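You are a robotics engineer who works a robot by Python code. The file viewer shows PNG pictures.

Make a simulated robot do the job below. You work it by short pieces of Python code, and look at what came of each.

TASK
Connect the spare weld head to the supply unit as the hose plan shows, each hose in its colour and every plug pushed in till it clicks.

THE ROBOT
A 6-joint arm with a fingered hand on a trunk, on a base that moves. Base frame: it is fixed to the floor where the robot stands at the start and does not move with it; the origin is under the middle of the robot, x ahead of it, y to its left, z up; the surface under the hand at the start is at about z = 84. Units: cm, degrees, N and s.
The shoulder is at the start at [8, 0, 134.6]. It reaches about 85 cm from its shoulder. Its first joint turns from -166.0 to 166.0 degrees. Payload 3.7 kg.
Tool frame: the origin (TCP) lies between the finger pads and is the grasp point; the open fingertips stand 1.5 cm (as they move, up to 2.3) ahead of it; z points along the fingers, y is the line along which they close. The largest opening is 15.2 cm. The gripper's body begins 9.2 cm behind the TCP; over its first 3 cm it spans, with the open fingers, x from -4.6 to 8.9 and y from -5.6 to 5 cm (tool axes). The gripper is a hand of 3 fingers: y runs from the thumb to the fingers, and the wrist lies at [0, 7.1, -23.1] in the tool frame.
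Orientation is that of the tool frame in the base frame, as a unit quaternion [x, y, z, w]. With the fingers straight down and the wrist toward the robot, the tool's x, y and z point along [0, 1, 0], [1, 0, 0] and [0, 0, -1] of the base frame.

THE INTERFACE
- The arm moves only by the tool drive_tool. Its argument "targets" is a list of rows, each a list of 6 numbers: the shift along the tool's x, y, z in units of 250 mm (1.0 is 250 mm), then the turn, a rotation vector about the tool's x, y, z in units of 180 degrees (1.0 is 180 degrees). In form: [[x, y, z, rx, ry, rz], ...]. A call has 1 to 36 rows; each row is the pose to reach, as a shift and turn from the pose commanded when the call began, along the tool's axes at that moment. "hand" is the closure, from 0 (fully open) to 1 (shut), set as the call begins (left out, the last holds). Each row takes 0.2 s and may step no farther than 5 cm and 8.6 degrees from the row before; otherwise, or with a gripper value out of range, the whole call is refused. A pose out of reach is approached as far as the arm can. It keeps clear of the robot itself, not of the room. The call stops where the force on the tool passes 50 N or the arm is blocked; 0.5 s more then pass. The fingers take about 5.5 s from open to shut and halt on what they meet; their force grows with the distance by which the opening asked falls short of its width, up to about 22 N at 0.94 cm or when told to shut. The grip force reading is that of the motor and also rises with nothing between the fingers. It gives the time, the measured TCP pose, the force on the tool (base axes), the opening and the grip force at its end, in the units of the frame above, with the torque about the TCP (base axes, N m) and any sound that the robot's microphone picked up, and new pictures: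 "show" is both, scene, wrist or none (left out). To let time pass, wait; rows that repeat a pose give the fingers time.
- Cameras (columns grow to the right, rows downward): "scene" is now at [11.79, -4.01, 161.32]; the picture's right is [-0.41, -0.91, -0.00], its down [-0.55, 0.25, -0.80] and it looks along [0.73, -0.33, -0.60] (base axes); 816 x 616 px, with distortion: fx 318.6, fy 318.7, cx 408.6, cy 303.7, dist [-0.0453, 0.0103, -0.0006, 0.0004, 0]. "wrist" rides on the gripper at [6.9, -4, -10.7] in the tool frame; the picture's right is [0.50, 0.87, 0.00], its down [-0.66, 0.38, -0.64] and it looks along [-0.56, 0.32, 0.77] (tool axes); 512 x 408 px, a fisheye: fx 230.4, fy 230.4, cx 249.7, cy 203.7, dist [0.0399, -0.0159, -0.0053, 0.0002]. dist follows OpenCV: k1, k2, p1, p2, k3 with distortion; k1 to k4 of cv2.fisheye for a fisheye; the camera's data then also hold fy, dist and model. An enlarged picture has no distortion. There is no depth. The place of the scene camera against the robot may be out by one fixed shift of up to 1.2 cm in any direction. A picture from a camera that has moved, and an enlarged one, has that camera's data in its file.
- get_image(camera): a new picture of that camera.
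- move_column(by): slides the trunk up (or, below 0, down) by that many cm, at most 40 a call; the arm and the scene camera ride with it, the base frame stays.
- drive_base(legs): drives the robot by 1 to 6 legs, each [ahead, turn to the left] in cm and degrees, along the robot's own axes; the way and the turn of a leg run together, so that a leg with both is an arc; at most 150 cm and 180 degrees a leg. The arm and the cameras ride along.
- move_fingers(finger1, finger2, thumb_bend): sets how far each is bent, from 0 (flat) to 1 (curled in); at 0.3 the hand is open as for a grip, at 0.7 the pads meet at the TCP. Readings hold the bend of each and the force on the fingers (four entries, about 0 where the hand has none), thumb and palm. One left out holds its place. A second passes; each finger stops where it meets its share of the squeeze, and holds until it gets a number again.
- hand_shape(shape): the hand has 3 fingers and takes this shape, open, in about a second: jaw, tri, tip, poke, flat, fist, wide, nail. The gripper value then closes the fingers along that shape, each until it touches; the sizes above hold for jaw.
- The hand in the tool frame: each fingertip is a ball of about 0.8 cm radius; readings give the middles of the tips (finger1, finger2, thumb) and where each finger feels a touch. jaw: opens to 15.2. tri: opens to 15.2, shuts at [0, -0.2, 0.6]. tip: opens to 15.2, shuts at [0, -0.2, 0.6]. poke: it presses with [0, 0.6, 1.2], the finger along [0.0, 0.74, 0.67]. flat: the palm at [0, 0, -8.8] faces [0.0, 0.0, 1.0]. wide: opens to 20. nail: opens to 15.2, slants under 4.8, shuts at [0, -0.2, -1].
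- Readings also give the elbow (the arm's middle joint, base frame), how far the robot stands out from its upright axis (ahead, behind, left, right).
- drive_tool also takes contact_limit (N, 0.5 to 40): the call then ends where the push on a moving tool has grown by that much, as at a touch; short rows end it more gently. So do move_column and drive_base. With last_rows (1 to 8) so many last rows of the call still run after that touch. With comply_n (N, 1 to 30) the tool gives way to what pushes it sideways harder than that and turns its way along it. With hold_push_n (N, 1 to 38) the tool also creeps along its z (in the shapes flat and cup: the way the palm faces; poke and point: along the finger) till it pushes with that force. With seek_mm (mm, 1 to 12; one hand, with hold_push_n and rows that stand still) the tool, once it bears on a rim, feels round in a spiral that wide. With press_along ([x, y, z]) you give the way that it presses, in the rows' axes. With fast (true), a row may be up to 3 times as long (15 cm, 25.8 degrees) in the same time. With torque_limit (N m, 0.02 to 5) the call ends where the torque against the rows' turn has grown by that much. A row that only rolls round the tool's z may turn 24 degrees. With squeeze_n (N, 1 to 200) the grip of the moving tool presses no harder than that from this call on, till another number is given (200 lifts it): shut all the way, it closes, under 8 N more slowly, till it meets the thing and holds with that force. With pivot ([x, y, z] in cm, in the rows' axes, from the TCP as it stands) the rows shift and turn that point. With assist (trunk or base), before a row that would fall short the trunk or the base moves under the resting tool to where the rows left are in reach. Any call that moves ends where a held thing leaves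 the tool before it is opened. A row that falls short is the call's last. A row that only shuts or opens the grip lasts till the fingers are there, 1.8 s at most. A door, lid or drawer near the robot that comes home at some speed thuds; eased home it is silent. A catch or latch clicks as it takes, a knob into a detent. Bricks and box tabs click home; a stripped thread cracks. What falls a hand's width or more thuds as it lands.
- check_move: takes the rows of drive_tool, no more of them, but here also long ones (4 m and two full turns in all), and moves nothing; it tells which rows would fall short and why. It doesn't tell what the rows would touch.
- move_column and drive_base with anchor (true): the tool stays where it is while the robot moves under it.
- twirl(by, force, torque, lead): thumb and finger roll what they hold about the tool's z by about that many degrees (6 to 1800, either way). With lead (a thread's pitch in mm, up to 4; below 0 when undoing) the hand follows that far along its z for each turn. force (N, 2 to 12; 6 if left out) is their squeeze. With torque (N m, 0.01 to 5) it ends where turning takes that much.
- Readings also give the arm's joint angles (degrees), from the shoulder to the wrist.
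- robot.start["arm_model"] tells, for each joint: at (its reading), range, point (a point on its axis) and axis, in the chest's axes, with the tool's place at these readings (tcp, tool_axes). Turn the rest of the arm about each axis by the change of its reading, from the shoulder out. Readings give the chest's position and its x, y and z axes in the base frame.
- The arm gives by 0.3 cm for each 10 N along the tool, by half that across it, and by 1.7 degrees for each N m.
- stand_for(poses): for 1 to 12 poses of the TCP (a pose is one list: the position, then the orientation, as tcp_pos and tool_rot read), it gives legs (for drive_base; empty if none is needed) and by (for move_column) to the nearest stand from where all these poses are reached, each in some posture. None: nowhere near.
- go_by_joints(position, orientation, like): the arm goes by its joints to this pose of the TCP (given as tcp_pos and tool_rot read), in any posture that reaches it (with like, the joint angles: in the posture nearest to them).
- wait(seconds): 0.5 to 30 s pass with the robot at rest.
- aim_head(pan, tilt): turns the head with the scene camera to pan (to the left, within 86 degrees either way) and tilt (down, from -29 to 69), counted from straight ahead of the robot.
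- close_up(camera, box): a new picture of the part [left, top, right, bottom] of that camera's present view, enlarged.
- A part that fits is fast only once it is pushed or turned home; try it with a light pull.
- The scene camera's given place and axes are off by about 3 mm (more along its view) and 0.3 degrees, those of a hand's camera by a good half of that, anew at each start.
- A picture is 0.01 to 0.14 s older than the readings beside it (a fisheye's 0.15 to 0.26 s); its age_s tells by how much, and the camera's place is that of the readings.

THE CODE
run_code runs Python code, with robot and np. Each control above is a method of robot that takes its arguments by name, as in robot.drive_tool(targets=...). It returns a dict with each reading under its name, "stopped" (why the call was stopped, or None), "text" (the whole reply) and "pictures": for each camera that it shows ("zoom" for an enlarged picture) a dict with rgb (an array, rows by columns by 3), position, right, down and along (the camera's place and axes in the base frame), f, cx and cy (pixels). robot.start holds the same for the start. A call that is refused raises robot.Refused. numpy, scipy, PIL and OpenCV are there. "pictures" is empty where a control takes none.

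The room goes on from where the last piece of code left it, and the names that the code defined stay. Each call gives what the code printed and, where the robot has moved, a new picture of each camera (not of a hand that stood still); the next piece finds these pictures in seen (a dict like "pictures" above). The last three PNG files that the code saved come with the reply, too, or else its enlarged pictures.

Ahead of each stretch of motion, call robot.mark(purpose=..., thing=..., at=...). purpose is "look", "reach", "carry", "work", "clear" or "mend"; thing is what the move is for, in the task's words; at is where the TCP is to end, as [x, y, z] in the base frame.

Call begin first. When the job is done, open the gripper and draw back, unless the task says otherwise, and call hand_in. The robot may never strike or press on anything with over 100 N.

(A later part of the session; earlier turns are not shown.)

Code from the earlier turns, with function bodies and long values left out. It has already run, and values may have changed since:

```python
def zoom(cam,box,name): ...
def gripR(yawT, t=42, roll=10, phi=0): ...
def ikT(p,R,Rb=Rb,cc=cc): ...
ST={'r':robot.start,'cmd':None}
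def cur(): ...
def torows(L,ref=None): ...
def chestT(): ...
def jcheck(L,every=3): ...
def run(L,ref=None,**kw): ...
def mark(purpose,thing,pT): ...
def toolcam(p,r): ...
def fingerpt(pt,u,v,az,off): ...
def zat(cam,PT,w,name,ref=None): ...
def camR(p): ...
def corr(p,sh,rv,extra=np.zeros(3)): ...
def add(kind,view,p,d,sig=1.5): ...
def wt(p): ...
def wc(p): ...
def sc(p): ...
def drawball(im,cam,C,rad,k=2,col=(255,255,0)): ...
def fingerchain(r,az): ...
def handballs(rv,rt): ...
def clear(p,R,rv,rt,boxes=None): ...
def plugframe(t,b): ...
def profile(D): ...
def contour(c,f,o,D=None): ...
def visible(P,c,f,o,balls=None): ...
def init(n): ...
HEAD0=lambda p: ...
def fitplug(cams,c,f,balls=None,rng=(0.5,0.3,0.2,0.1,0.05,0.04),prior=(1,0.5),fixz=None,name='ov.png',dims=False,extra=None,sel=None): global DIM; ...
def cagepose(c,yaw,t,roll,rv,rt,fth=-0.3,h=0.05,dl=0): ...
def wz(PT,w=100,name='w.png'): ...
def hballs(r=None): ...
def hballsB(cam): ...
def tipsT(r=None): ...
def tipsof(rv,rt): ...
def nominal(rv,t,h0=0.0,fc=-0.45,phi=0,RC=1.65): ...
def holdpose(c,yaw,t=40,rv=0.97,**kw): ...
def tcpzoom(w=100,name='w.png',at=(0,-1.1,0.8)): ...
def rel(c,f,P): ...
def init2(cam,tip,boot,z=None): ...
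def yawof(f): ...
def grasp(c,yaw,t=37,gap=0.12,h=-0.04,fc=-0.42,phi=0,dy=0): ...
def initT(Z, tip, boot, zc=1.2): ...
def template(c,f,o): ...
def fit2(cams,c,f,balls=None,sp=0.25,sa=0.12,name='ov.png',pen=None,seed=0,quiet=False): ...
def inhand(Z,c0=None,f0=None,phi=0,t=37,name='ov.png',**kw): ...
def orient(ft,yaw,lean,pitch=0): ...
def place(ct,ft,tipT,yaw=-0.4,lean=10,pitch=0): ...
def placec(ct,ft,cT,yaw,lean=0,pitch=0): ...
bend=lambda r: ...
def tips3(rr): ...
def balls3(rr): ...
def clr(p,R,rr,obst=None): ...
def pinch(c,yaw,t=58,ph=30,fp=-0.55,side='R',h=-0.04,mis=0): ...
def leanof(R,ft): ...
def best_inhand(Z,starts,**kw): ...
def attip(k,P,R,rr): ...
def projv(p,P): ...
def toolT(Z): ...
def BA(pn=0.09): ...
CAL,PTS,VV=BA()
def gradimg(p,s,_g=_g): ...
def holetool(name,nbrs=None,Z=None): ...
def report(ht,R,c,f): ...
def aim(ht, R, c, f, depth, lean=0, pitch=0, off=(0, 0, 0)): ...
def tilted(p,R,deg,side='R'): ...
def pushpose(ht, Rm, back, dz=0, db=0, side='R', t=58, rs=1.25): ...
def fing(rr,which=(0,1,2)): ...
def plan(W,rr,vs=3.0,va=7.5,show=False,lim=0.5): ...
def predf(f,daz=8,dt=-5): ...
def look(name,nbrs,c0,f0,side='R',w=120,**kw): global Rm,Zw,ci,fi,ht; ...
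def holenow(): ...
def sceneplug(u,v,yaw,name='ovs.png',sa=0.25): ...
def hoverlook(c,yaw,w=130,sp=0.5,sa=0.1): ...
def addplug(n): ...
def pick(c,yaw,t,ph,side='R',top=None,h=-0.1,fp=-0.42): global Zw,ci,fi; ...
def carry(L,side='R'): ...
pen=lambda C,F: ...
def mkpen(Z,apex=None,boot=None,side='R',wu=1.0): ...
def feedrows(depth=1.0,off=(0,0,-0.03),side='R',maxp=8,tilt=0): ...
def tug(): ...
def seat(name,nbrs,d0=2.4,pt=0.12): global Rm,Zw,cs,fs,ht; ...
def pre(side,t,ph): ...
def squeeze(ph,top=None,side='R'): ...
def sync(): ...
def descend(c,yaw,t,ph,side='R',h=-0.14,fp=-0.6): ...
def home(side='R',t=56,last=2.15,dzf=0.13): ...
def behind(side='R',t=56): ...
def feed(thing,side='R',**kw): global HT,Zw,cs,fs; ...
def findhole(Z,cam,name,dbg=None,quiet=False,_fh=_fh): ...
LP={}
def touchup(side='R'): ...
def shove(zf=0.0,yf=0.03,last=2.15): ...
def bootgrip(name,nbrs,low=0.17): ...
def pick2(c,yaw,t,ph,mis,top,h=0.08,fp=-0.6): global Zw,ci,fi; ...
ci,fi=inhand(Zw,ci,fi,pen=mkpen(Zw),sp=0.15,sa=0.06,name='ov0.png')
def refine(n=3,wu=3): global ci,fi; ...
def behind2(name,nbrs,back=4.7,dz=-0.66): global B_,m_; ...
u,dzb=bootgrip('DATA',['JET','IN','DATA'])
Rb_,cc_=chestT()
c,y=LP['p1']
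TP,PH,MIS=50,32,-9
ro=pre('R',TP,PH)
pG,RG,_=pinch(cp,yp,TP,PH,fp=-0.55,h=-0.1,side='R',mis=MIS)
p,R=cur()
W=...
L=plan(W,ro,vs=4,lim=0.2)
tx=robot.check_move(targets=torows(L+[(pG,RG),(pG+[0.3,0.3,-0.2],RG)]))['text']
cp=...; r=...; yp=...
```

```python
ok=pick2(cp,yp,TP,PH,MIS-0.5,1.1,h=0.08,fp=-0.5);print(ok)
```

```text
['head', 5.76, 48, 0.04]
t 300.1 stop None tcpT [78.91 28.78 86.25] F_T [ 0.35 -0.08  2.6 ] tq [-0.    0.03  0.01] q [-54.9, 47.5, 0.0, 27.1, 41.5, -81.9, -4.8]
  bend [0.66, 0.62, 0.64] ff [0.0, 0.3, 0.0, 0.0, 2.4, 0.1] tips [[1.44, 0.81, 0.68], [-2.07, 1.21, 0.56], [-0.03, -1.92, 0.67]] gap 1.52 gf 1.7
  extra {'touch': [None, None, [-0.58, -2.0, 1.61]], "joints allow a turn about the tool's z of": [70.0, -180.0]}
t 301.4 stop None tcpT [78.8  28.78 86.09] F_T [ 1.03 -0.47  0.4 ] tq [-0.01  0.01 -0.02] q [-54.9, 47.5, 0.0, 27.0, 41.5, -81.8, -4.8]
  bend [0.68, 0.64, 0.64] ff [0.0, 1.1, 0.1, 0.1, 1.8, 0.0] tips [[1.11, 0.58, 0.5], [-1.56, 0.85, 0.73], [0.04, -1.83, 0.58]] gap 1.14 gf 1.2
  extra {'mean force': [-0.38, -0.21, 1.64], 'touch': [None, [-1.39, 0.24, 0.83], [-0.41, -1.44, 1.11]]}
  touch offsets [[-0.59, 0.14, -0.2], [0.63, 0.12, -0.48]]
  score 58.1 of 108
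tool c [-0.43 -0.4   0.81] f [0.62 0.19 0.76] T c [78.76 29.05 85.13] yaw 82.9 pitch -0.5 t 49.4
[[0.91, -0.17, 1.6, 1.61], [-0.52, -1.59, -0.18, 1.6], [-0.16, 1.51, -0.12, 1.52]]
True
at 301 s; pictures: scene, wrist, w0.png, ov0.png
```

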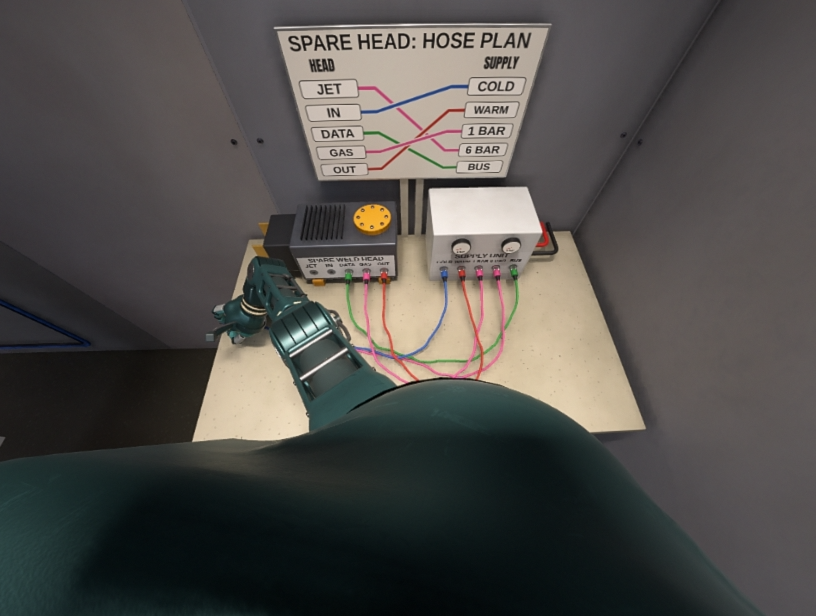

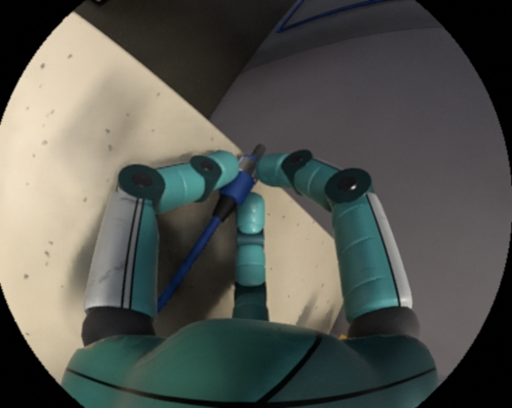

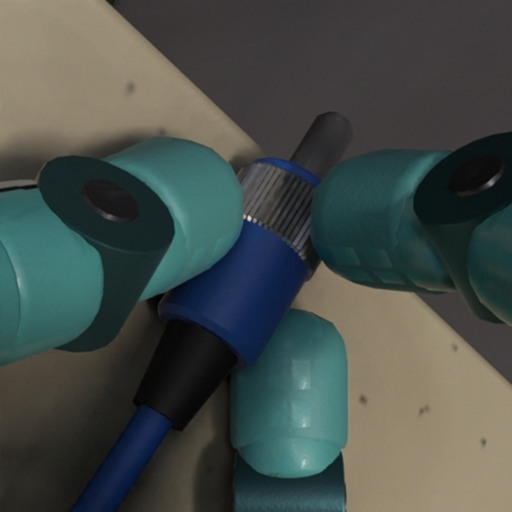

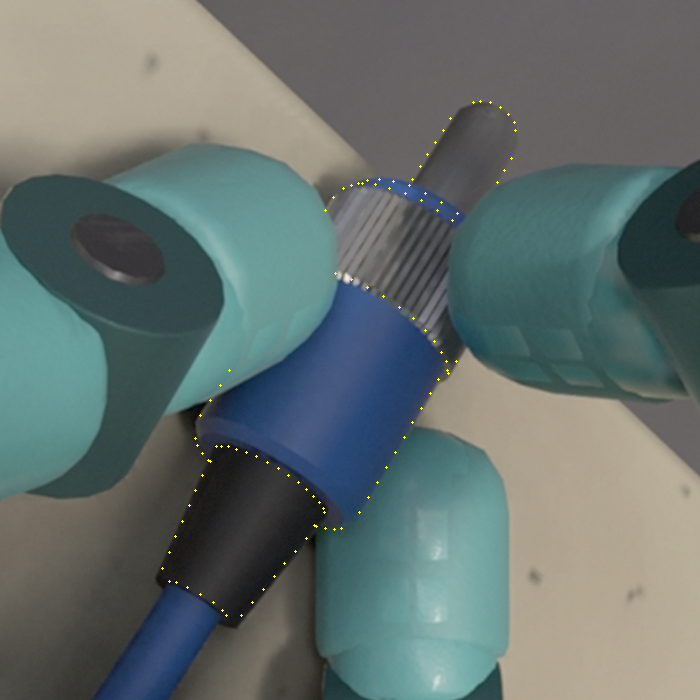

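```python
r=fing([1.1,1.38,1.54],which=(1,2));u=touchup()
p,R=cur();PF=place(ci,fi,PTS['IN']+[-1,0,0],lean=10,pitch=4)
if 2.5<r['finger forces'][1]<8:
    mark('carry','blue hose plug to IN',PF[0])
    r=run([(p+[0,0,0.25],R),(p+[0,-0.05,0.5],R)]);u=touchup()
p,R=cur();Zw=tcpzoom(120,at=ci,name='w0.png');ci,fi=inhand(Zw,ci,fi,pen=mkpen(Zw),sp=0.15,sa=0.06,name='ov0.png');fe=predf(fi,3,-3)
rr=np.linalg.norm(np.array(ST['r']['fingertips'])[:,:2],axis=1)
W=[(p+[-0.1,-0.1,1.5],R),placec(ci,fi,[76,25.5,90.5],60,lean=8),placec(ci,fe,[70.5,14,95.5],25,lean=6),placec(ci,fe,[72,3.5,96],7,lean=7),placec(ci,fe,[79.5,2.3,94],4,lean=8),place(ci,fe,PTS['IN']+[-3.2,0,0.9],lean=8,pitch=3),place(ci,fe,PTS['IN']+[-1,0,0],lean=8,pitch=3)]
L=plan(W,rr,vs=2.5,va=6);print(ST['ok']);print(robot.check_move(targets=torows(L))['text'])
```

```text
t 302.3 stop None tcpT [78.76 28.78 86.13] F_T [-0.05 -0.44  2.2 ] tq [-0.01  0.05  0.  ] q [-54.9, 47.5, 0.0, 27.1, 41.5, -81.9, -4.8]
  bend [0.68, 0.65, 0.67] ff [0.0, 4.1, 0.1, 0.0, 5.9, 0.0] tips [[1.11, 0.58, 0.5], [-1.56, 0.85, 0.73], [0.01, -1.56, 0.71]] gap 1.0 gf 4.7
  extra {'mean force': [-0.23, -0.04, 1.67], 'touch': [None, [-1.29, 0.27, 0.71], [-0.46, -1.24, 1.19]]}
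  touch offsets [[-0.63, 0.12, -0.05], [0.56, 0.06, -0.49]]
t 303.0 stop None tcpT [78.82 28.9  86.58] F_T [ 0.97  0.25 -0.1 ] tq [ 0.   -0.03  0.02] q [-54.9, 46.5, 0.0, 30.4, 41.3, -83.6, -3.2]
  bend [0.68, 0.65, 0.67] ff [0.1, 3.6, 0.0, 0.1, 3.6, 0.1] tips [[1.11, 0.58, 0.5], [-1.48, 0.9, 0.7], [0.01, -1.56, 0.71]] gap 1.03 gf 4.0
  extra {'touch': [None, [-1.19, 0.25, 0.65], [-0.29, -1.12, 0.8]], "joints allow a turn about the tool's z of": [160.0, -180.0]}
  touch offsets [[-0.7, 0.1, -0.04], [0.53, -0.1, -0.08]]
  score 52.2 of 97
tool c [-0.41 -0.36  0.95] f [0.59 0.26 0.76] T c [78.84 29.29 85.56] yaw 78.4 pitch -0.3 t 49.9
[[0.79, -0.06, 1.66, 1.66], [-0.49, -1.6, -0.03, 1.6], [-0.26, 1.27, -0.06, 1.27]]
rows 23 box ['bootDATA', 1.34, 27] row 22 table 1.64 q4 133.0 q5 13.0 41.0 q6 -99.0 -78.0 q7 -1.0 82.0 D 59.5 elbow 100 dq 15.0
True
every row is in reach
fingertips at the last pose, as now bent (base frame): [[82.9, -27.6, 91.6], [81.1, -28.7, 90.1], [82.2, -26.0, 89.8]]
at 303 s; pictures: scene, wrist, w0.png, ov0.png
```

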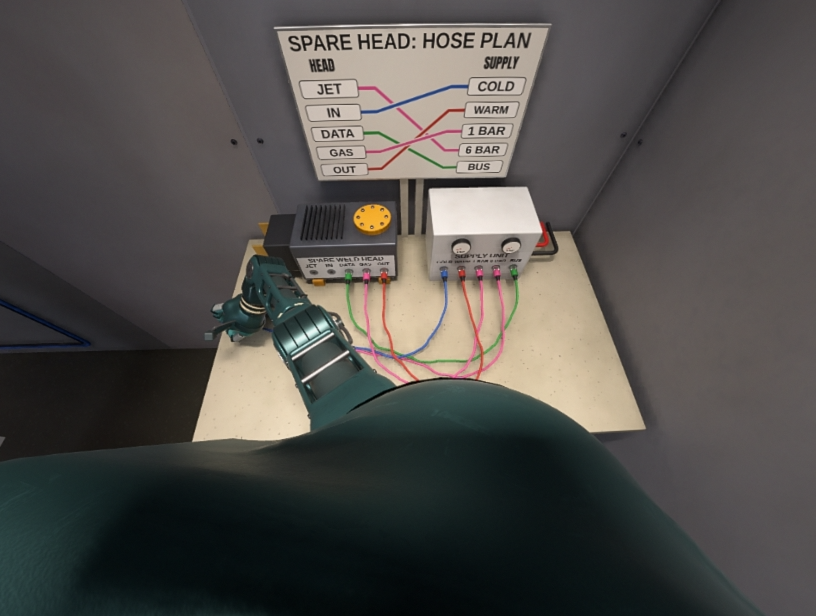

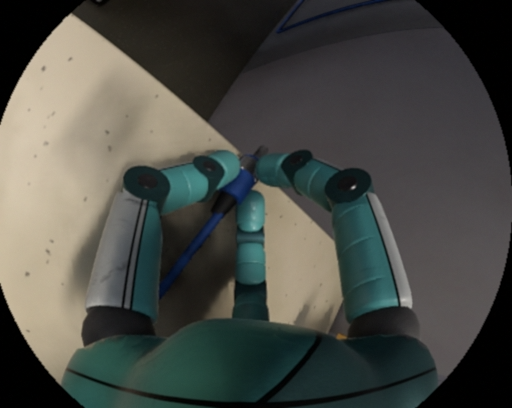

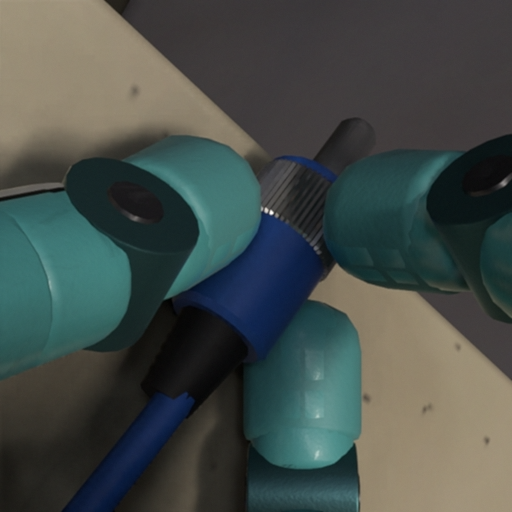

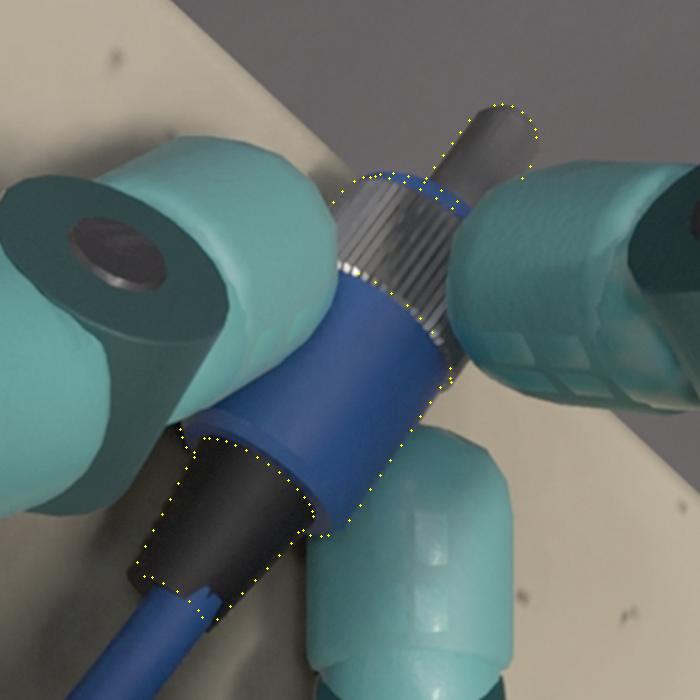

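```python
r=run(L+[L[-1]]);assert r['stopped'] is None and r['finger forces'][1]>1.5
look('IN',['JET','IN','DATA'],ci,fe)
```

```text
t 308.2 stop None tcpT [85.87  3.04 91.09] F_T [ 0.09  0.03 -0.1 ] tq [0.02 0.04 0.02] q [-46.9, 13.1, 0.0, 99.7, 13.6, -77.7, 73.8]
  bend [0.68, 0.65, 0.67] ff [0.1, 3.4, 0.0, 0.1, 3.9, 0.0] tips [[1.11, 0.58, 0.5], [-1.48, 0.9, 0.7], [0.01, -1.56, 0.71]] gap 1.04 gf 3.9
  extra {'touch': [None, [-1.24, 0.31, 0.69], [-0.27, -1.07, 0.69]], "joints allow a turn about the tool's z of": [70.0, -260.0]}
  hole JET [90.47  7.65 90.18] offset [ 0.    0.08 -0.07] r 0.38 score 1.17
  hole IN [90.45  3.05 90.19] offset [ 0.    0.08 -0.07] r 0.38 score 1.19
  ring DATA [90.42 -2.12 89.82] offset [ 0.   -0.49 -0.44] r 1.11 score 0.02
  hole shift [-0.01  0.09 -0.06] res [ 0.2  0.  -0.1  0.1]
  score 59.4 of 96
tool c [-0.34 -0.35  0.86] f [0.59 0.33 0.74] T c [86.23  3.06 90.17] yaw -2.1 pitch 2.3 t 47.7
[[0.89, 0.08, 1.51, 1.52], [-0.37, -1.66, 0.01, 1.66], [-0.31, 1.21, -0.25, 1.23]]
  tip-hole (a,b,z) [-1.12  0.01  0.02] yaw -2.1 pitch 2.4
at 309 s; pictures: scene, wrist, hz.png, w.png, ov.png
```

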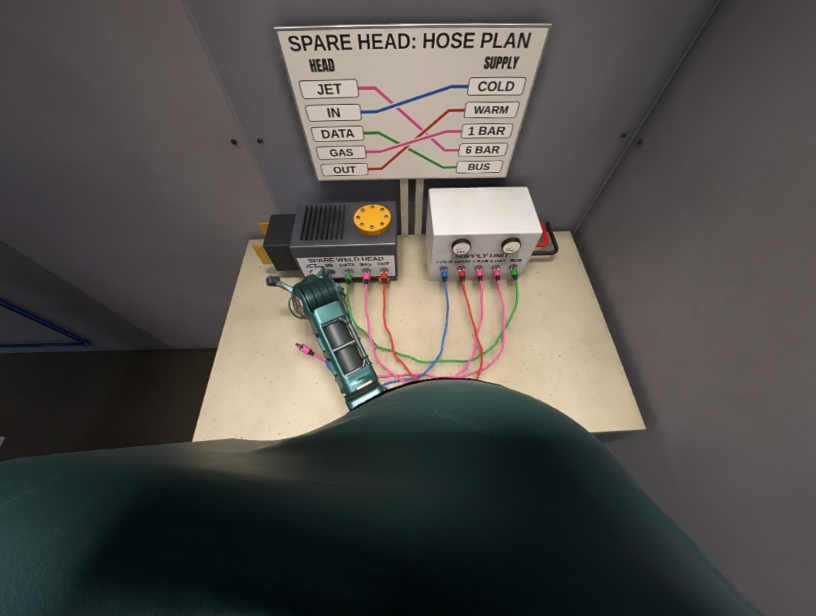

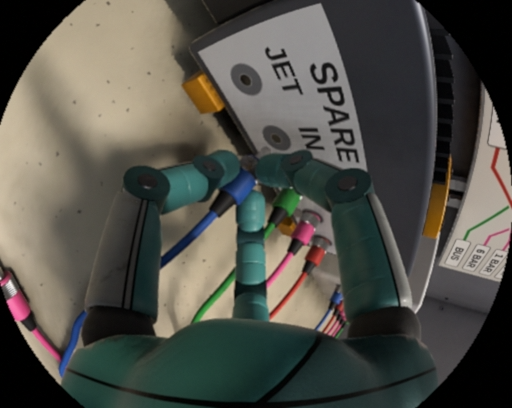

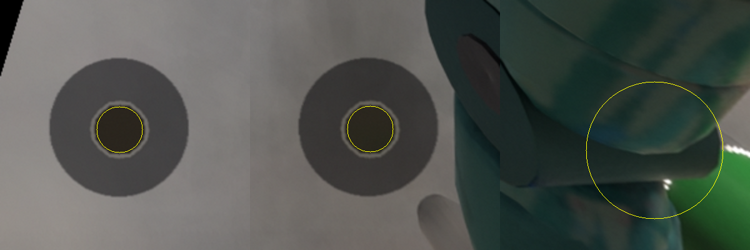

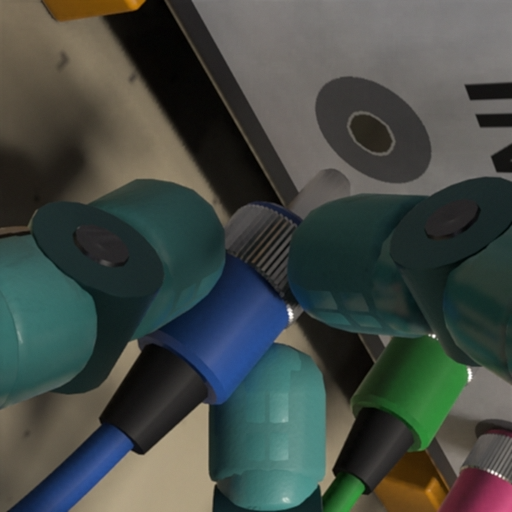

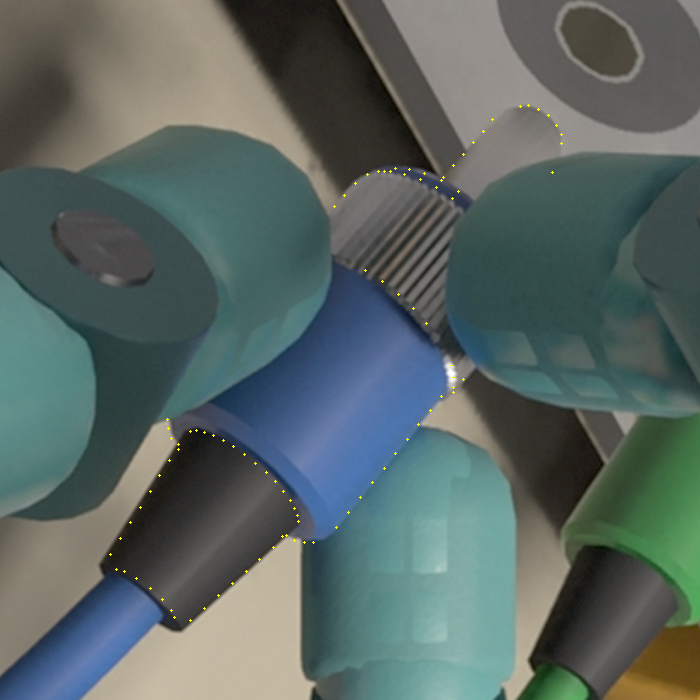

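```python
refine(2)
rr=np.linalg.norm(np.array(ST['r']['fingertips'])[:,:2],axis=1)
kw=dict(depth=1.02,off=(0,0.02,0.03),tilt=3,maxp=5)
Lf=feedrows(**kw);C_=[clr(p,R,rr) for p,R in Lf];print([c[:2] for c in C_][-3:])
if min(c[1] for c in C_)>0.1:
    ok=feed('blue hose plug into IN',**kw);print(ok)
```

```text
tip-hole (a,b,z) [-1.1   0.02  0.03] yaw -1.4 pitch 3.0
  tip-hole (a,b,z) [-1.1   0.02  0.03] yaw -1.4 pitch 3.0
[[0.9, 0.09, 1.53], [-0.4, -1.63, 0.04], [-0.31, 1.23, -0.23]]
[['bootDATA', 0.21], ['head', 0.16], ['head', 0.16]]
t 311.9 stop None tcpT [88.04  3.02 91.21] F_T [-2.67  1.14 -0.6 ] tq [0.03 0.03 0.  ] q [-45.4, 14.4, 0.0, 96.6, 14.5, -74.2, 69.4]
  bend [0.68, 0.65, 0.67] ff [0.1, 3.3, 0.0, 0.1, 3.8, 0.1] tips [[1.11, 0.58, 0.5], [-1.48, 0.9, 0.7], [-0.01, -1.75, 0.68]] gap 1.09 gf 3.6
  extra {'touch': [None, [-1.22, 0.28, 0.67], [-0.22, -1.12, 0.8]], "joints allow a turn about the tool's z of": [70.0, -260.0]}
  score 52.9 of 101
tool c [-0.67 -0.64  0.54] f [0.59 0.3  0.74] T c [87.93  3.13 90.15] yaw 1.0 pitch 4.6 t 48.1
[[1.4, -0.04, 1.64, 1.64], [0.11, -1.74, 0.14, 1.75], [0.16, 1.27, -0.22, 1.29]]
  tip-hole (a,b,z) [0.32 0.19 0.17] yaw 0.8 pitch 4.7
False
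at 312 s; pictures: scene, wrist, w.png, w0.png, ov0.png
```

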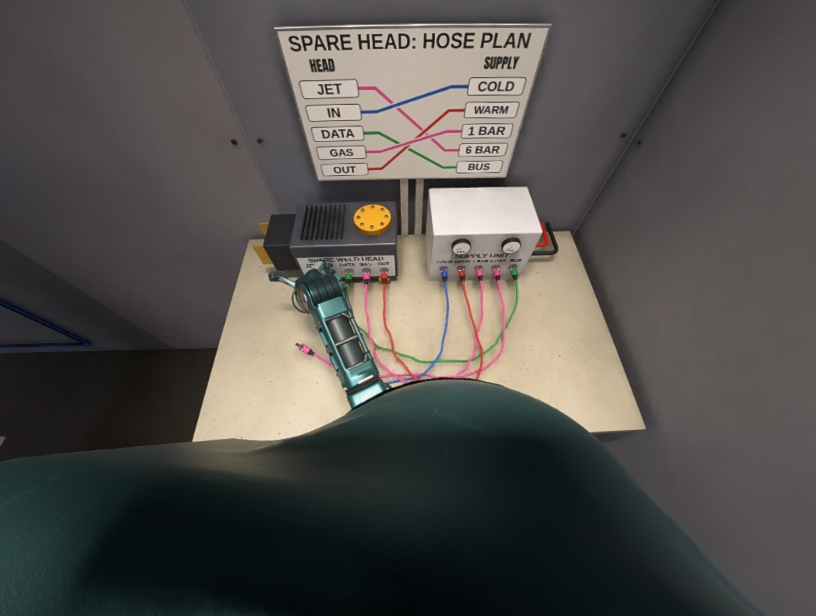

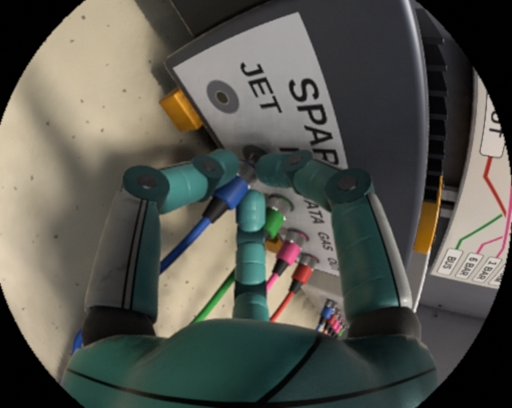

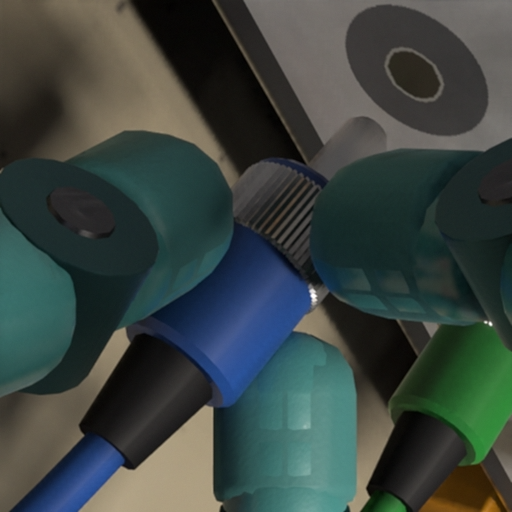

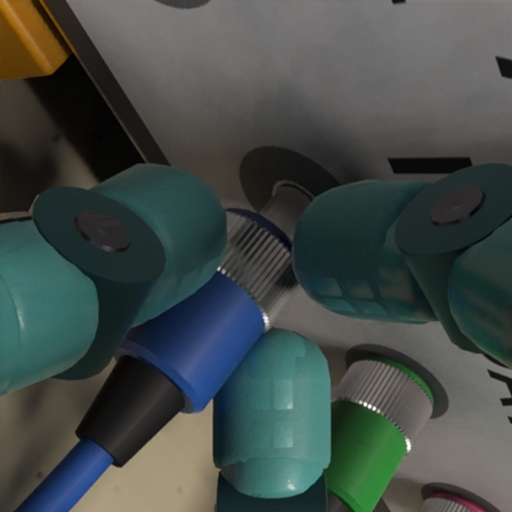

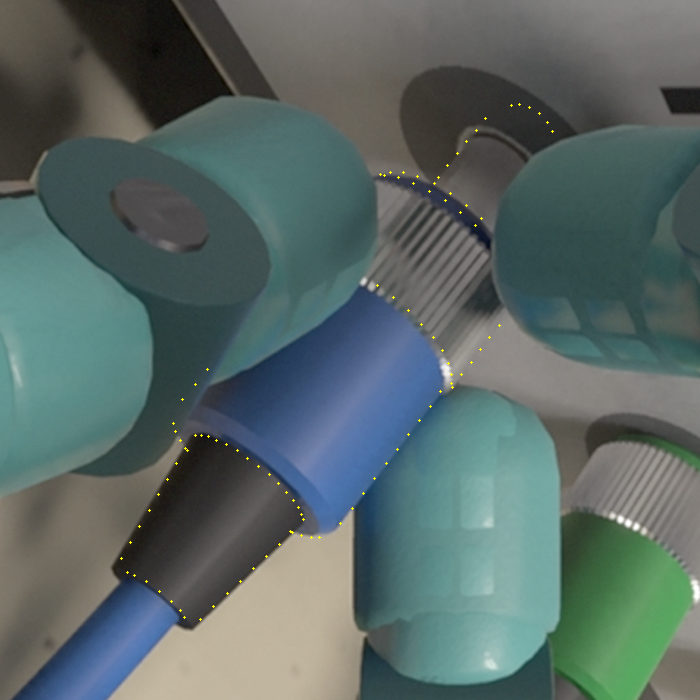

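```python
ST['busy']='IN';e=seat('IN',['JET','IN','DATA'],pt=0.05,d0=2.4)
if e[0]>0.42: e=behind2('IN',['JET','IN','GAS'],back=4.85,dz=-0.72)
```

```text
hole JET [90.47  7.6  90.12] offset [ 0.    0.04 -0.14] r 0.38 score 1.17
  ring IN [90.45  3.04 90.14] offset [ 0.    0.07 -0.12] r 1.11 score 0.2
  ring DATA [90.42 -1.53 90.12] offset [ 0.    0.1  -0.13] r 1.12 score 0.4
  hole shift [ 0.05  0.02 -0.18] res [ 0.  -0.4 -0.2  0.3  0.3  0.2]
  score 53.6 of 103
tool c [-0.77 -0.62  0.65] f [0.59 0.31 0.75] T c [87.97  3.04 90.03] yaw 0.7 pitch 4.3 t 48.5
[[1.36, 0.06, 1.77, 1.78], [0.09, -1.65, 0.26, 1.67], [0.12, 1.36, -0.1, 1.36]]
  tip-hole (a,b,z) [0.48 0.02 0.05] yaw 0.6 pitch 4.1
t 312.8 stop None tcpT [88.27  2.94 91.29] F_T [ 0.14 -0.37 -0.3 ] tq [-0.01 -0.03  0.  ] q [-45.4, 14.5, 0.0, 96.4, 14.5, -74.1, 69.3]
  bend [0.65, 0.63, 0.63] ff [0.3, 0.0, 0.0, 0.0, 0.1, 0.0] tips [[1.46, 0.92, 0.61], [-1.92, 1.09, 0.7], [-0.08, -2.24, 0.69]] gap 2.01 gf 0.4
  extra {'mean force': [-0.59, 0.62, -0.13], 'touch': [[1.98, 1.02, 1.23], None, None]}
t 314.3 stop None tcpT [85.4   2.93 90.45] F_T [ 0.2   0.61 -0.3 ] tq [-0.02  0.    0.02] q [-44.7, 7.0, 0.0, 101.6, 19.8, -66.9, 66.6]
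  bend [0.64, 0.63, 0.63] ff [0.0, 0.0, 0.0, 0.0, 0.1, 0.0] tips [[1.6, 0.94, 0.67], [-1.92, 1.09, 0.7], [0.0, -2.23, 0.71]] gap 1.99 gf 0.0
  extra {"joints allow a turn about the tool's z of": [60.0, -270.0]}
  hole JET [90.47  7.57 90.12] offset [ 0.    0.   -0.14] r 0.38 score 1.18
  ring IN [90.45  2.93 90.03] offset [ 0.   -0.04 -0.23] r 1.11 score 0.48
  ring GAS [90.39 -6.38 89.84] offset [ 0.   -0.16 -0.42] r 1.14 score 0.41
  hole shift [-0.04  0.   -0.19] res [-4.1  2.6 -0.7 -0.9  6.7 -2.4]
  score 70.3 of 117
tool c [0.83 0.32 2.34] f [0.54 0.35 0.77] T c [87.84  3.04 89.88] yaw -2.5 pitch 6.0 t 50.0
[[-0.65, -0.18, 1.82, 1.83], [-2.48, -2.12, -0.49, 2.17], [-2.58, 1.71, -0.48, 1.78]]
  tip-hole (a,b,z) [0.39 0.01 0.02] yaw -2.4 pitch 6.0
boot [-4.93  0.23 -0.54] tips would close at [-4.73  0.02 -0.62]
at 314 s; pictures: scene, wrist, hz.png, w.png, ov.png
```

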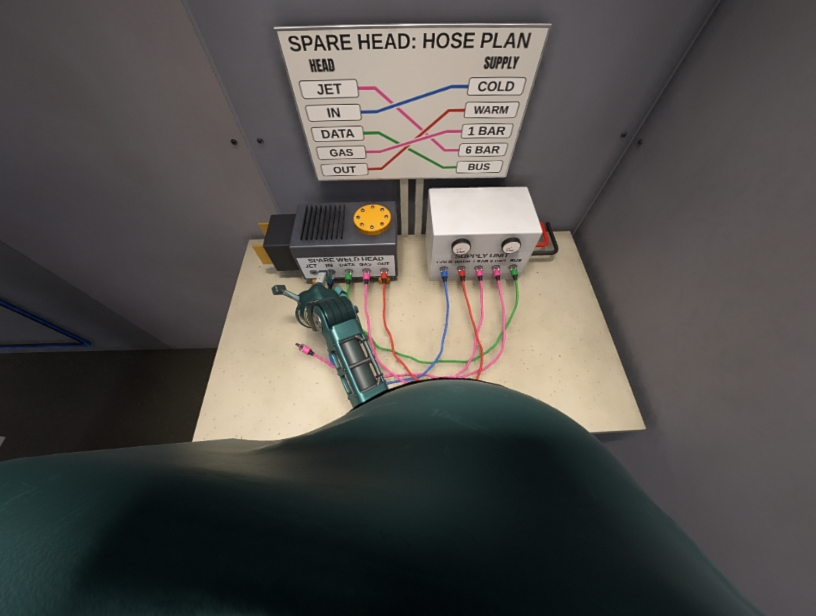

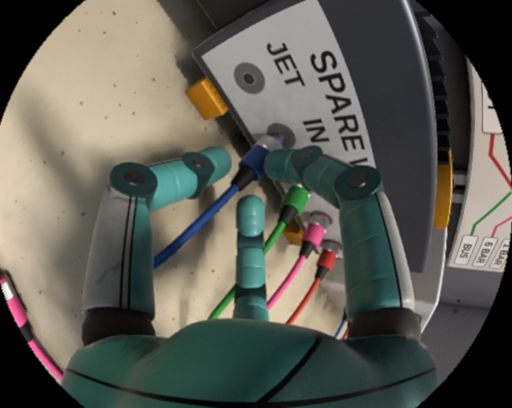

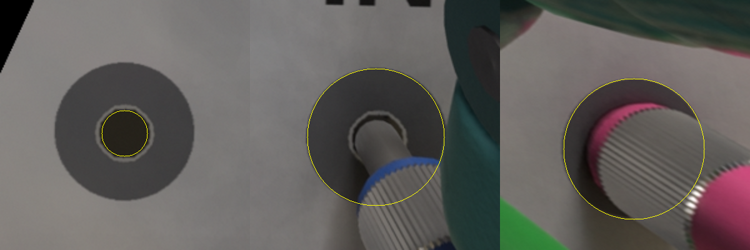

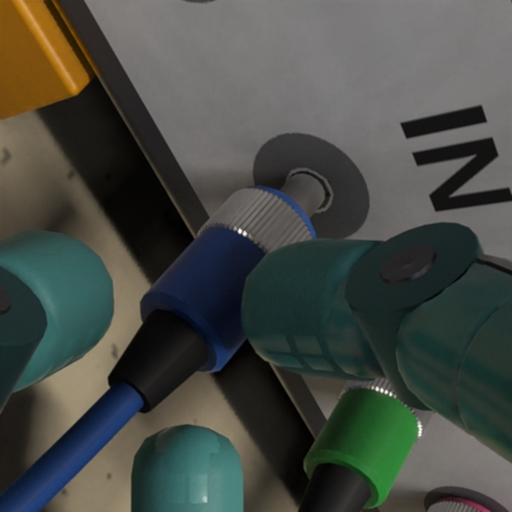

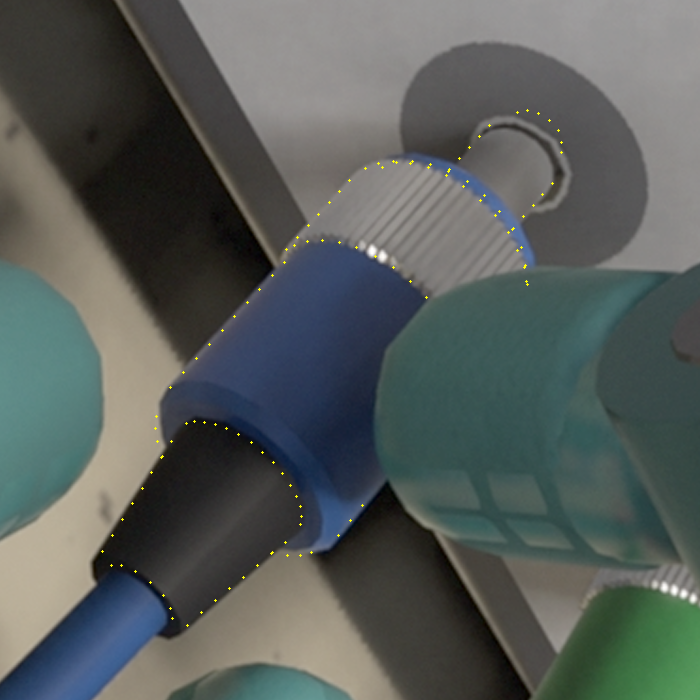

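```python
B_=np.array([-4.99,0.17,-0.54])
u,dzb=bootgrip('IN',['JET','IN','GAS'],low=0.25)
if u is not None and u>-0.12 and dzb<0.1: r=shove(zf=-0.05)
```

```text
t 315.3 stop None tcpT [85.3   3.15 90.26] F_T [-0.51 -0.93 -0.2 ] tq [0.04 0.01 0.03] q [-45.2, 6.7, 0.0, 101.6, 19.6, -66.4, 66.9]
  bend [0.64, 0.63, 0.63] ff [0.0, 0.0, 0.1, 0.0, 0.0, 0.0] tips [[1.6, 0.94, 0.67], [-1.92, 1.09, 0.7], [0.0, -2.23, 0.71]] gap 1.99 gf 0.0
  extra {"joints allow a turn about the tool's z of": [60.0, -270.0]}
t 316.6 stop None tcpT [85.29  3.17 90.26] F_T [-0.9   0.41  0.8 ] tq [ 0.02 -0.02 -0.02] q [-45.2, 6.7, 0.0, 101.6, 19.6, -66.4, 66.9]
  bend [0.64, 0.67, 0.69] ff [0.0, 2.2, 0.1, 0.0, 2.6, 0.1] tips [[1.6, 0.94, 0.67], [-1.31, 0.63, 0.71], [0.01, -1.08, 0.73]] gap 1.09 gf 2.3
  extra {'mean force': [-0.19, 0.25, 0.0], 'touch': [None, [-0.76, 0.28, 0.73], [-0.16, -0.34, 0.69]]}
  touch offsets [[0.19, 0.58, 0.24], [0.08, -0.73, 0.21]]
  hole JET [90.47  7.53 90.16] offset [ 0.   -0.04 -0.1 ] r 0.38 score 1.17
  ring IN [90.45  2.93 90.17] offset [ 0.   -0.04 -0.09] r 1.11 score 0.52
  ring GAS [90.39 -6.25 90.14] offset [ 0.   -0.03 -0.12] r 1.12 score 0.41
  hole shift [ 0.01 -0.04 -0.11] res [-0.2  0.1 -0.4 -0.1  0.9  0. ]
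  score 57.9 of 100
tool c [1.12 0.62 2.22] f [0.5  0.34 0.8 ] T c [87.86  3.17 90.09] yaw -3.2 pitch 3.3 t 52.9
[[-0.89, -0.08, 1.39, 1.39], [-2.41, -1.34, -0.77, 1.54], [-2.33, 0.81, -0.55, 0.98]]
  tip-hole (a,b,z) [0.32 0.   0.  ] yaw -3.3 pitch 3.1
boot [-5.02  0.31 -0.29] tips [-4.95  0.05 -0.94] u 0.22344835522201373
t 320.5 stop None tcpT [86.99  3.09 90.78] F_T [-17.29  -1.42  -2.  ] tq [-0.02  0.15 -0.11] q [-43.7, 10.4, 0.0, 98.5, 20.7, -68.5, 66.3]
  bend [0.64, 0.66, 0.68] ff [0.0, 13.9, 0.1, 0.0, 3.7, 0.0] tips [[1.6, 0.94, 0.67], [-1.32, 0.75, 0.71], [-0.02, -1.17, 0.55]] gap 1.13 gf 8.7
  extra {'touch': [None, [-0.87, 0.67, 1.08], [0.06, -0.62, 0.87]], "joints allow a turn about the tool's z of": [70.0, -270.0], 'heard': 'snap'}
SNAP
at 320 s; pictures: scene, wrist, w.png, ov.png, w1.png
```

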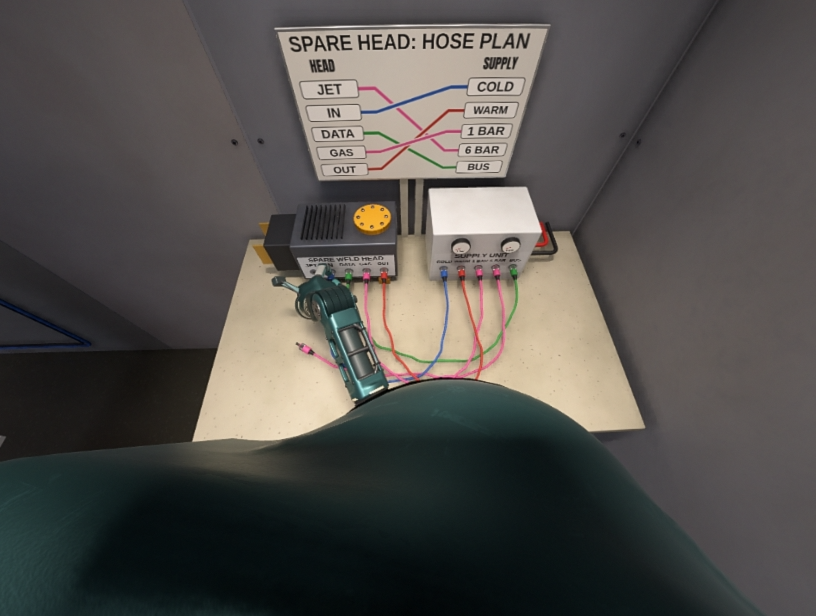

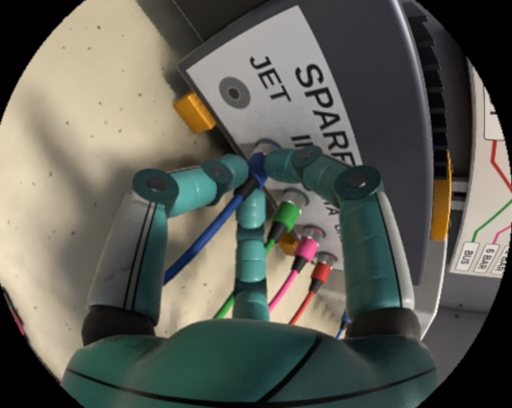

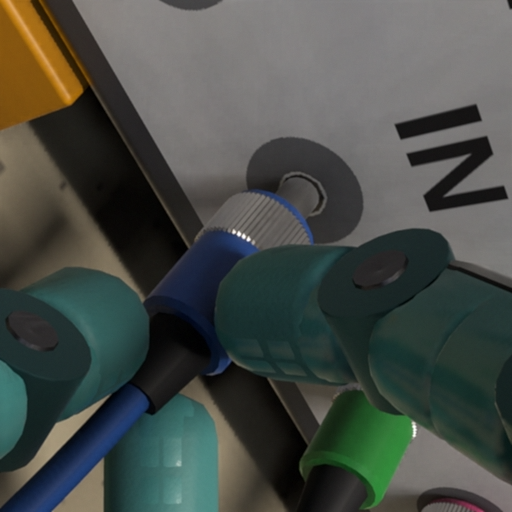

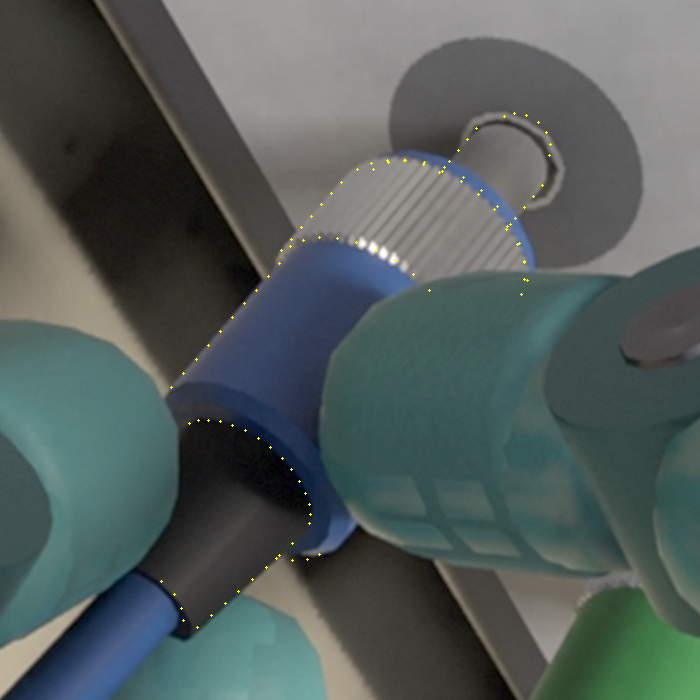

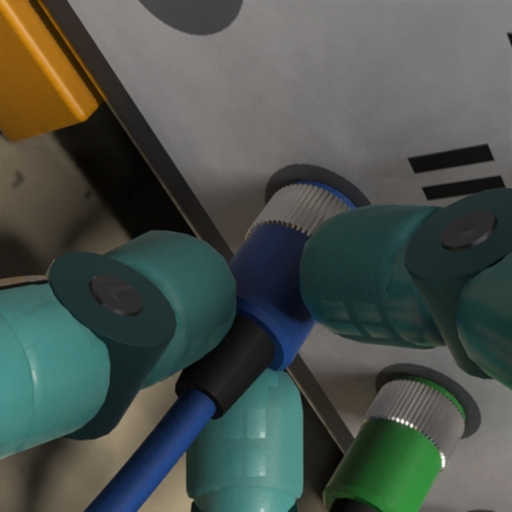

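```python
r=tug()
if r['stopped']: sync()
addplug('IN');ST['busy']=None
LP['p1']=sceneplug(305,350,58,name='ovs.png')
Rb_,cc_=chestT();c,y=LP['p1']
for t,ph,mis in ((52,28,0),(50,30,0),(48,28,0),(48,28,-5),(46,28,-5)):
    pG,RG,_=pinch(c+[-0.1,-0.25,0],y,t,ph,fp=-0.55,h=0.05,mis=mis);ro=pre('R',t,ph)
    print(t,ph,mis,clr(pG,RG,ro),[(dz,float(round(ikT(pG,RG,Rb_,cc_+[0,0,dz])[1],1)),round(ikT(pG+[0,0,2],RG,Rb_,cc_+[0,0,dz])[0][5])) for dz in (0,4,8)])
```

```text
t 321.8 stop None tcpT [86.59  3.02 91.16] F_T [ 0.61 -0.2   0.7 ] tq [ 0.02 -0.07  0.  ] q [-43.9, 9.0, 0.0, 100.8, 20.5, -68.4, 65.9]
  bend [0.64, 0.66, 0.66] ff [0.0, 1.3, 0.0, 0.0, 0.9, 0.0] tips [[1.6, 0.94, 0.67], [-1.26, 0.73, 0.69], [0.08, -1.18, 0.38]] gap 1.18 gf 1.2
  extra {'touch': [None, [-0.91, 0.09, 0.86], [-0.53, -0.58, 0.64]], "joints allow a turn about the tool's z of": [60.0, -270.0]}
  score 98.5 of 144
[71.2   8.93 84.97] 57.8724391232935
52 28 0 ['bootIN', 13.43, 21, 0.01] [(0, 44.3, -106), (4, 47.3, -100), (8, 50.4, -94)]
50 30 0 ['bootIN', 13.31, 21, 0.01] [(0, 44.1, -108), (4, 47.0, -102), (8, 50.0, -96)]
48 28 0 ['bootIN', 13.31, 21, 0.01] [(0, 44.2, -109), (4, 47.1, -103), (8, 50.1, -97)]
48 28 -5 ['bootIN', 13.74, 23, 0.01] [(0, 43.4, -106), (4, 46.3, -99), (8, 49.3, -93)]
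46 28 -5 ['bootIN', 13.7, 23, 0.01] [(0, 43.4, -107), (4, 46.3, -101), (8, 49.3, -94)]
at 322 s; pictures: scene, wrist, w2.png, s.png, ovs.png
```

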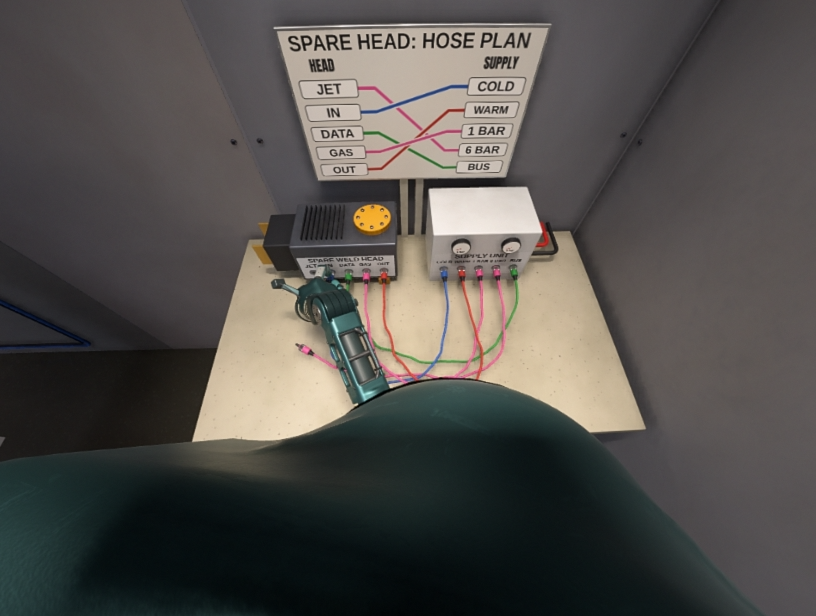

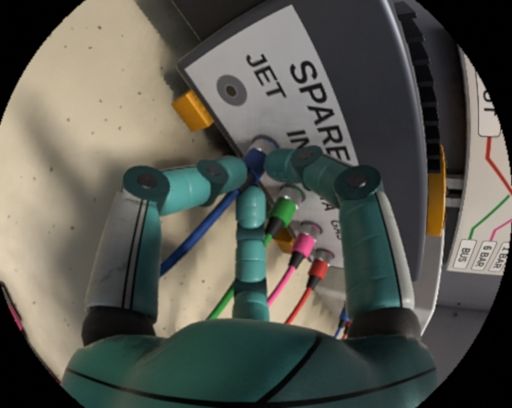

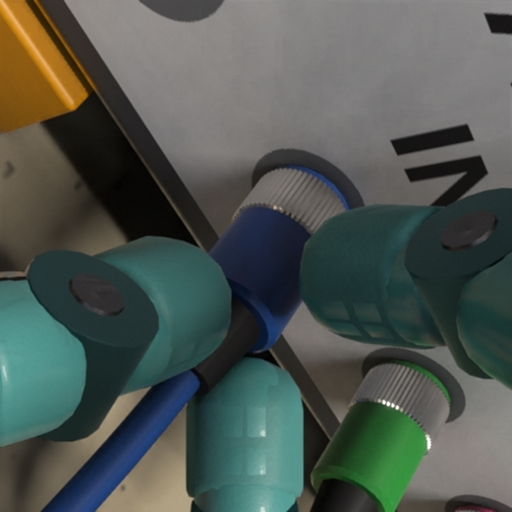

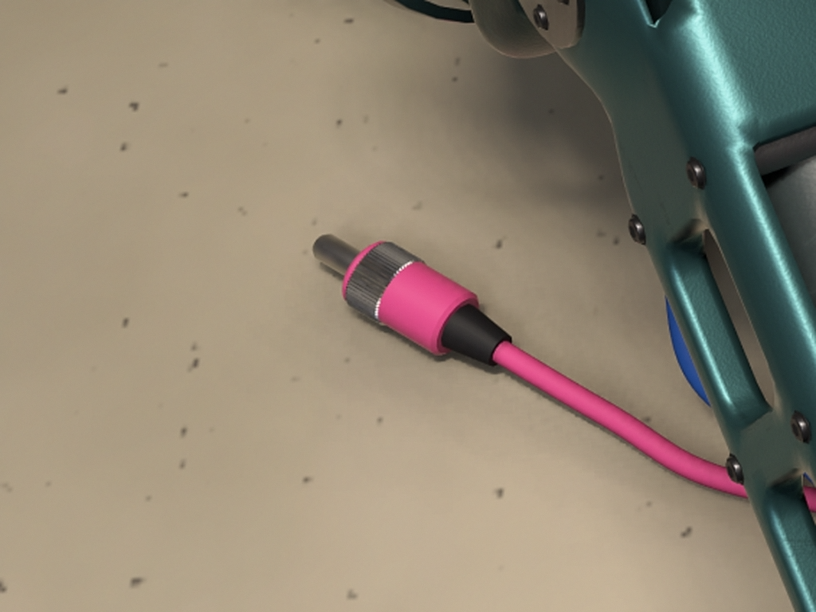

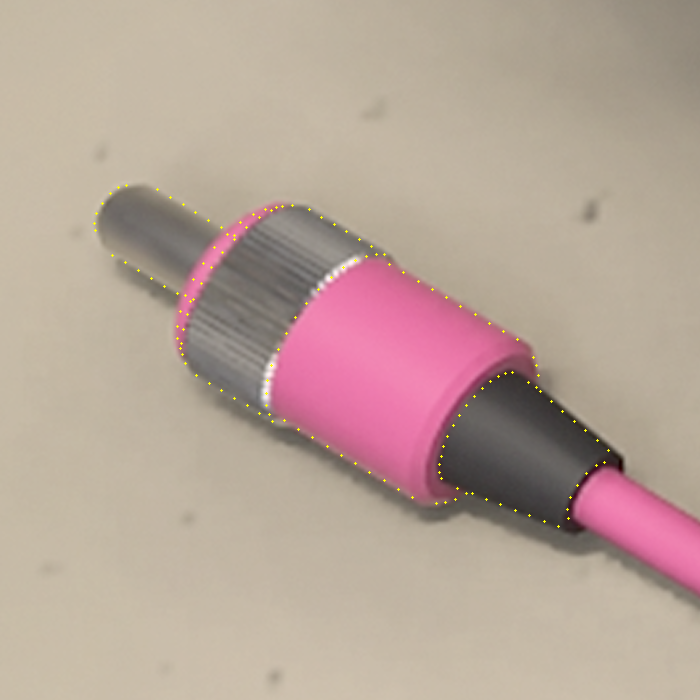

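```python
TP,PH,MIS=48,27,0
cp,yp=LP['p1'];cp=cp+[-0.05,-0.2,0];ro=pre('R',TP,PH)
pG,RG,_=pinch(cp,yp,TP,PH,fp=-0.55,h=-0.1,side='R',mis=MIS);p,R=cur()
W=[(p+[-1.6,0,2.8],R),([78,6.5,93.5],gripR(20,t=54,roll=0,phi=29)),(pG+[0.4,0,3.6],gripR(yp-6,t=TP+1,roll=0,phi=PH)),(pG+[0,0,1.6],RG)]
L=plan(W,ro,vs=3.5,lim=0.2);print(ST['ok'])
tx=robot.check_move(targets=torows(L+[(pG,RG)]))['text'];print(tx)
if ST['ok'] and 'would fall short' not in tx:
    mark('clear','blue hose plug in IN',W[0][0]);fing(ro)
    mark('reach','free plug of the pink hose from 6 BAR',pG);r=run(L+[L[-1]])
    cp,yp=hoverlook(cp,yp)
```

```text
rows 11 box ['bootIN', 0.4, 29] row 0 table 1.46 q4 117.0 q5 19.0 46.0 q6 -108.0 -71.0 q7 21.0 70.0 D 43.4 elbow 101 dq 7.0
True
every row is in reach
fingertips at the last pose, as now bent (base frame): [[70.9, -16.0, 86.8], [70.2, -18.0, 84.8], [68.8, -16.2, 85.2]]
t 322.8 stop None tcpT [86.44  3.05 90.9 ] F_T [-0.27  0.43 -0.2 ] tq [0.   0.   0.02] q [-44.0, 8.9, 0.0, 100.9, 20.4, -68.4, 66.0]
  bend [0.64, 0.64, 0.62] ff [0.1, 0.1, 0.0, 0.0, 0.1, 0.0] tips [[1.6, 0.94, 0.67], [-1.66, 1.01, 0.6], [0.01, -2.32, 0.58]] gap 2.04 gf 0.1
  extra {'mean force': [0.07, 0.12, -0.14]}
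t 325.6 stop None tcpT [71.02  8.3  87.52] F_T [ 0.09  0.03 -0.3 ] tq [ 0.02 -0.   -0.02] q [-36.6, 4.3, 0.0, 103.0, 45.7, -108.3, 20.7]
  bend [0.64, 0.64, 0.62] ff [0.0, 0.1, 0.0, 0.0, 0.0, 0.0] tips [[1.6, 0.94, 0.67], [-1.66, 1.01, 0.6], [0.01, -2.32, 0.58]] gap 2.11 gf 0.0
  extra {"joints allow a turn about the tool's z of": [140.0, -190.0]}
  score 76.9 of 121
tool c [-1.31 -0.89  1.92] f [0.6  0.31 0.74] T c [71.04  8.73 85.07] yaw 58.0 pitch 0.4 t 47.7
[[1.38, -0.33, 3.37, 3.39], [-0.6, -1.86, 1.29, 2.26], [-0.63, 1.86, 1.3, 2.27]]
  plug (command frame) [71.28  8.75 84.92] yaw 57.9
at 326 s; pictures: scene, wrist, w.png, ov.png
```

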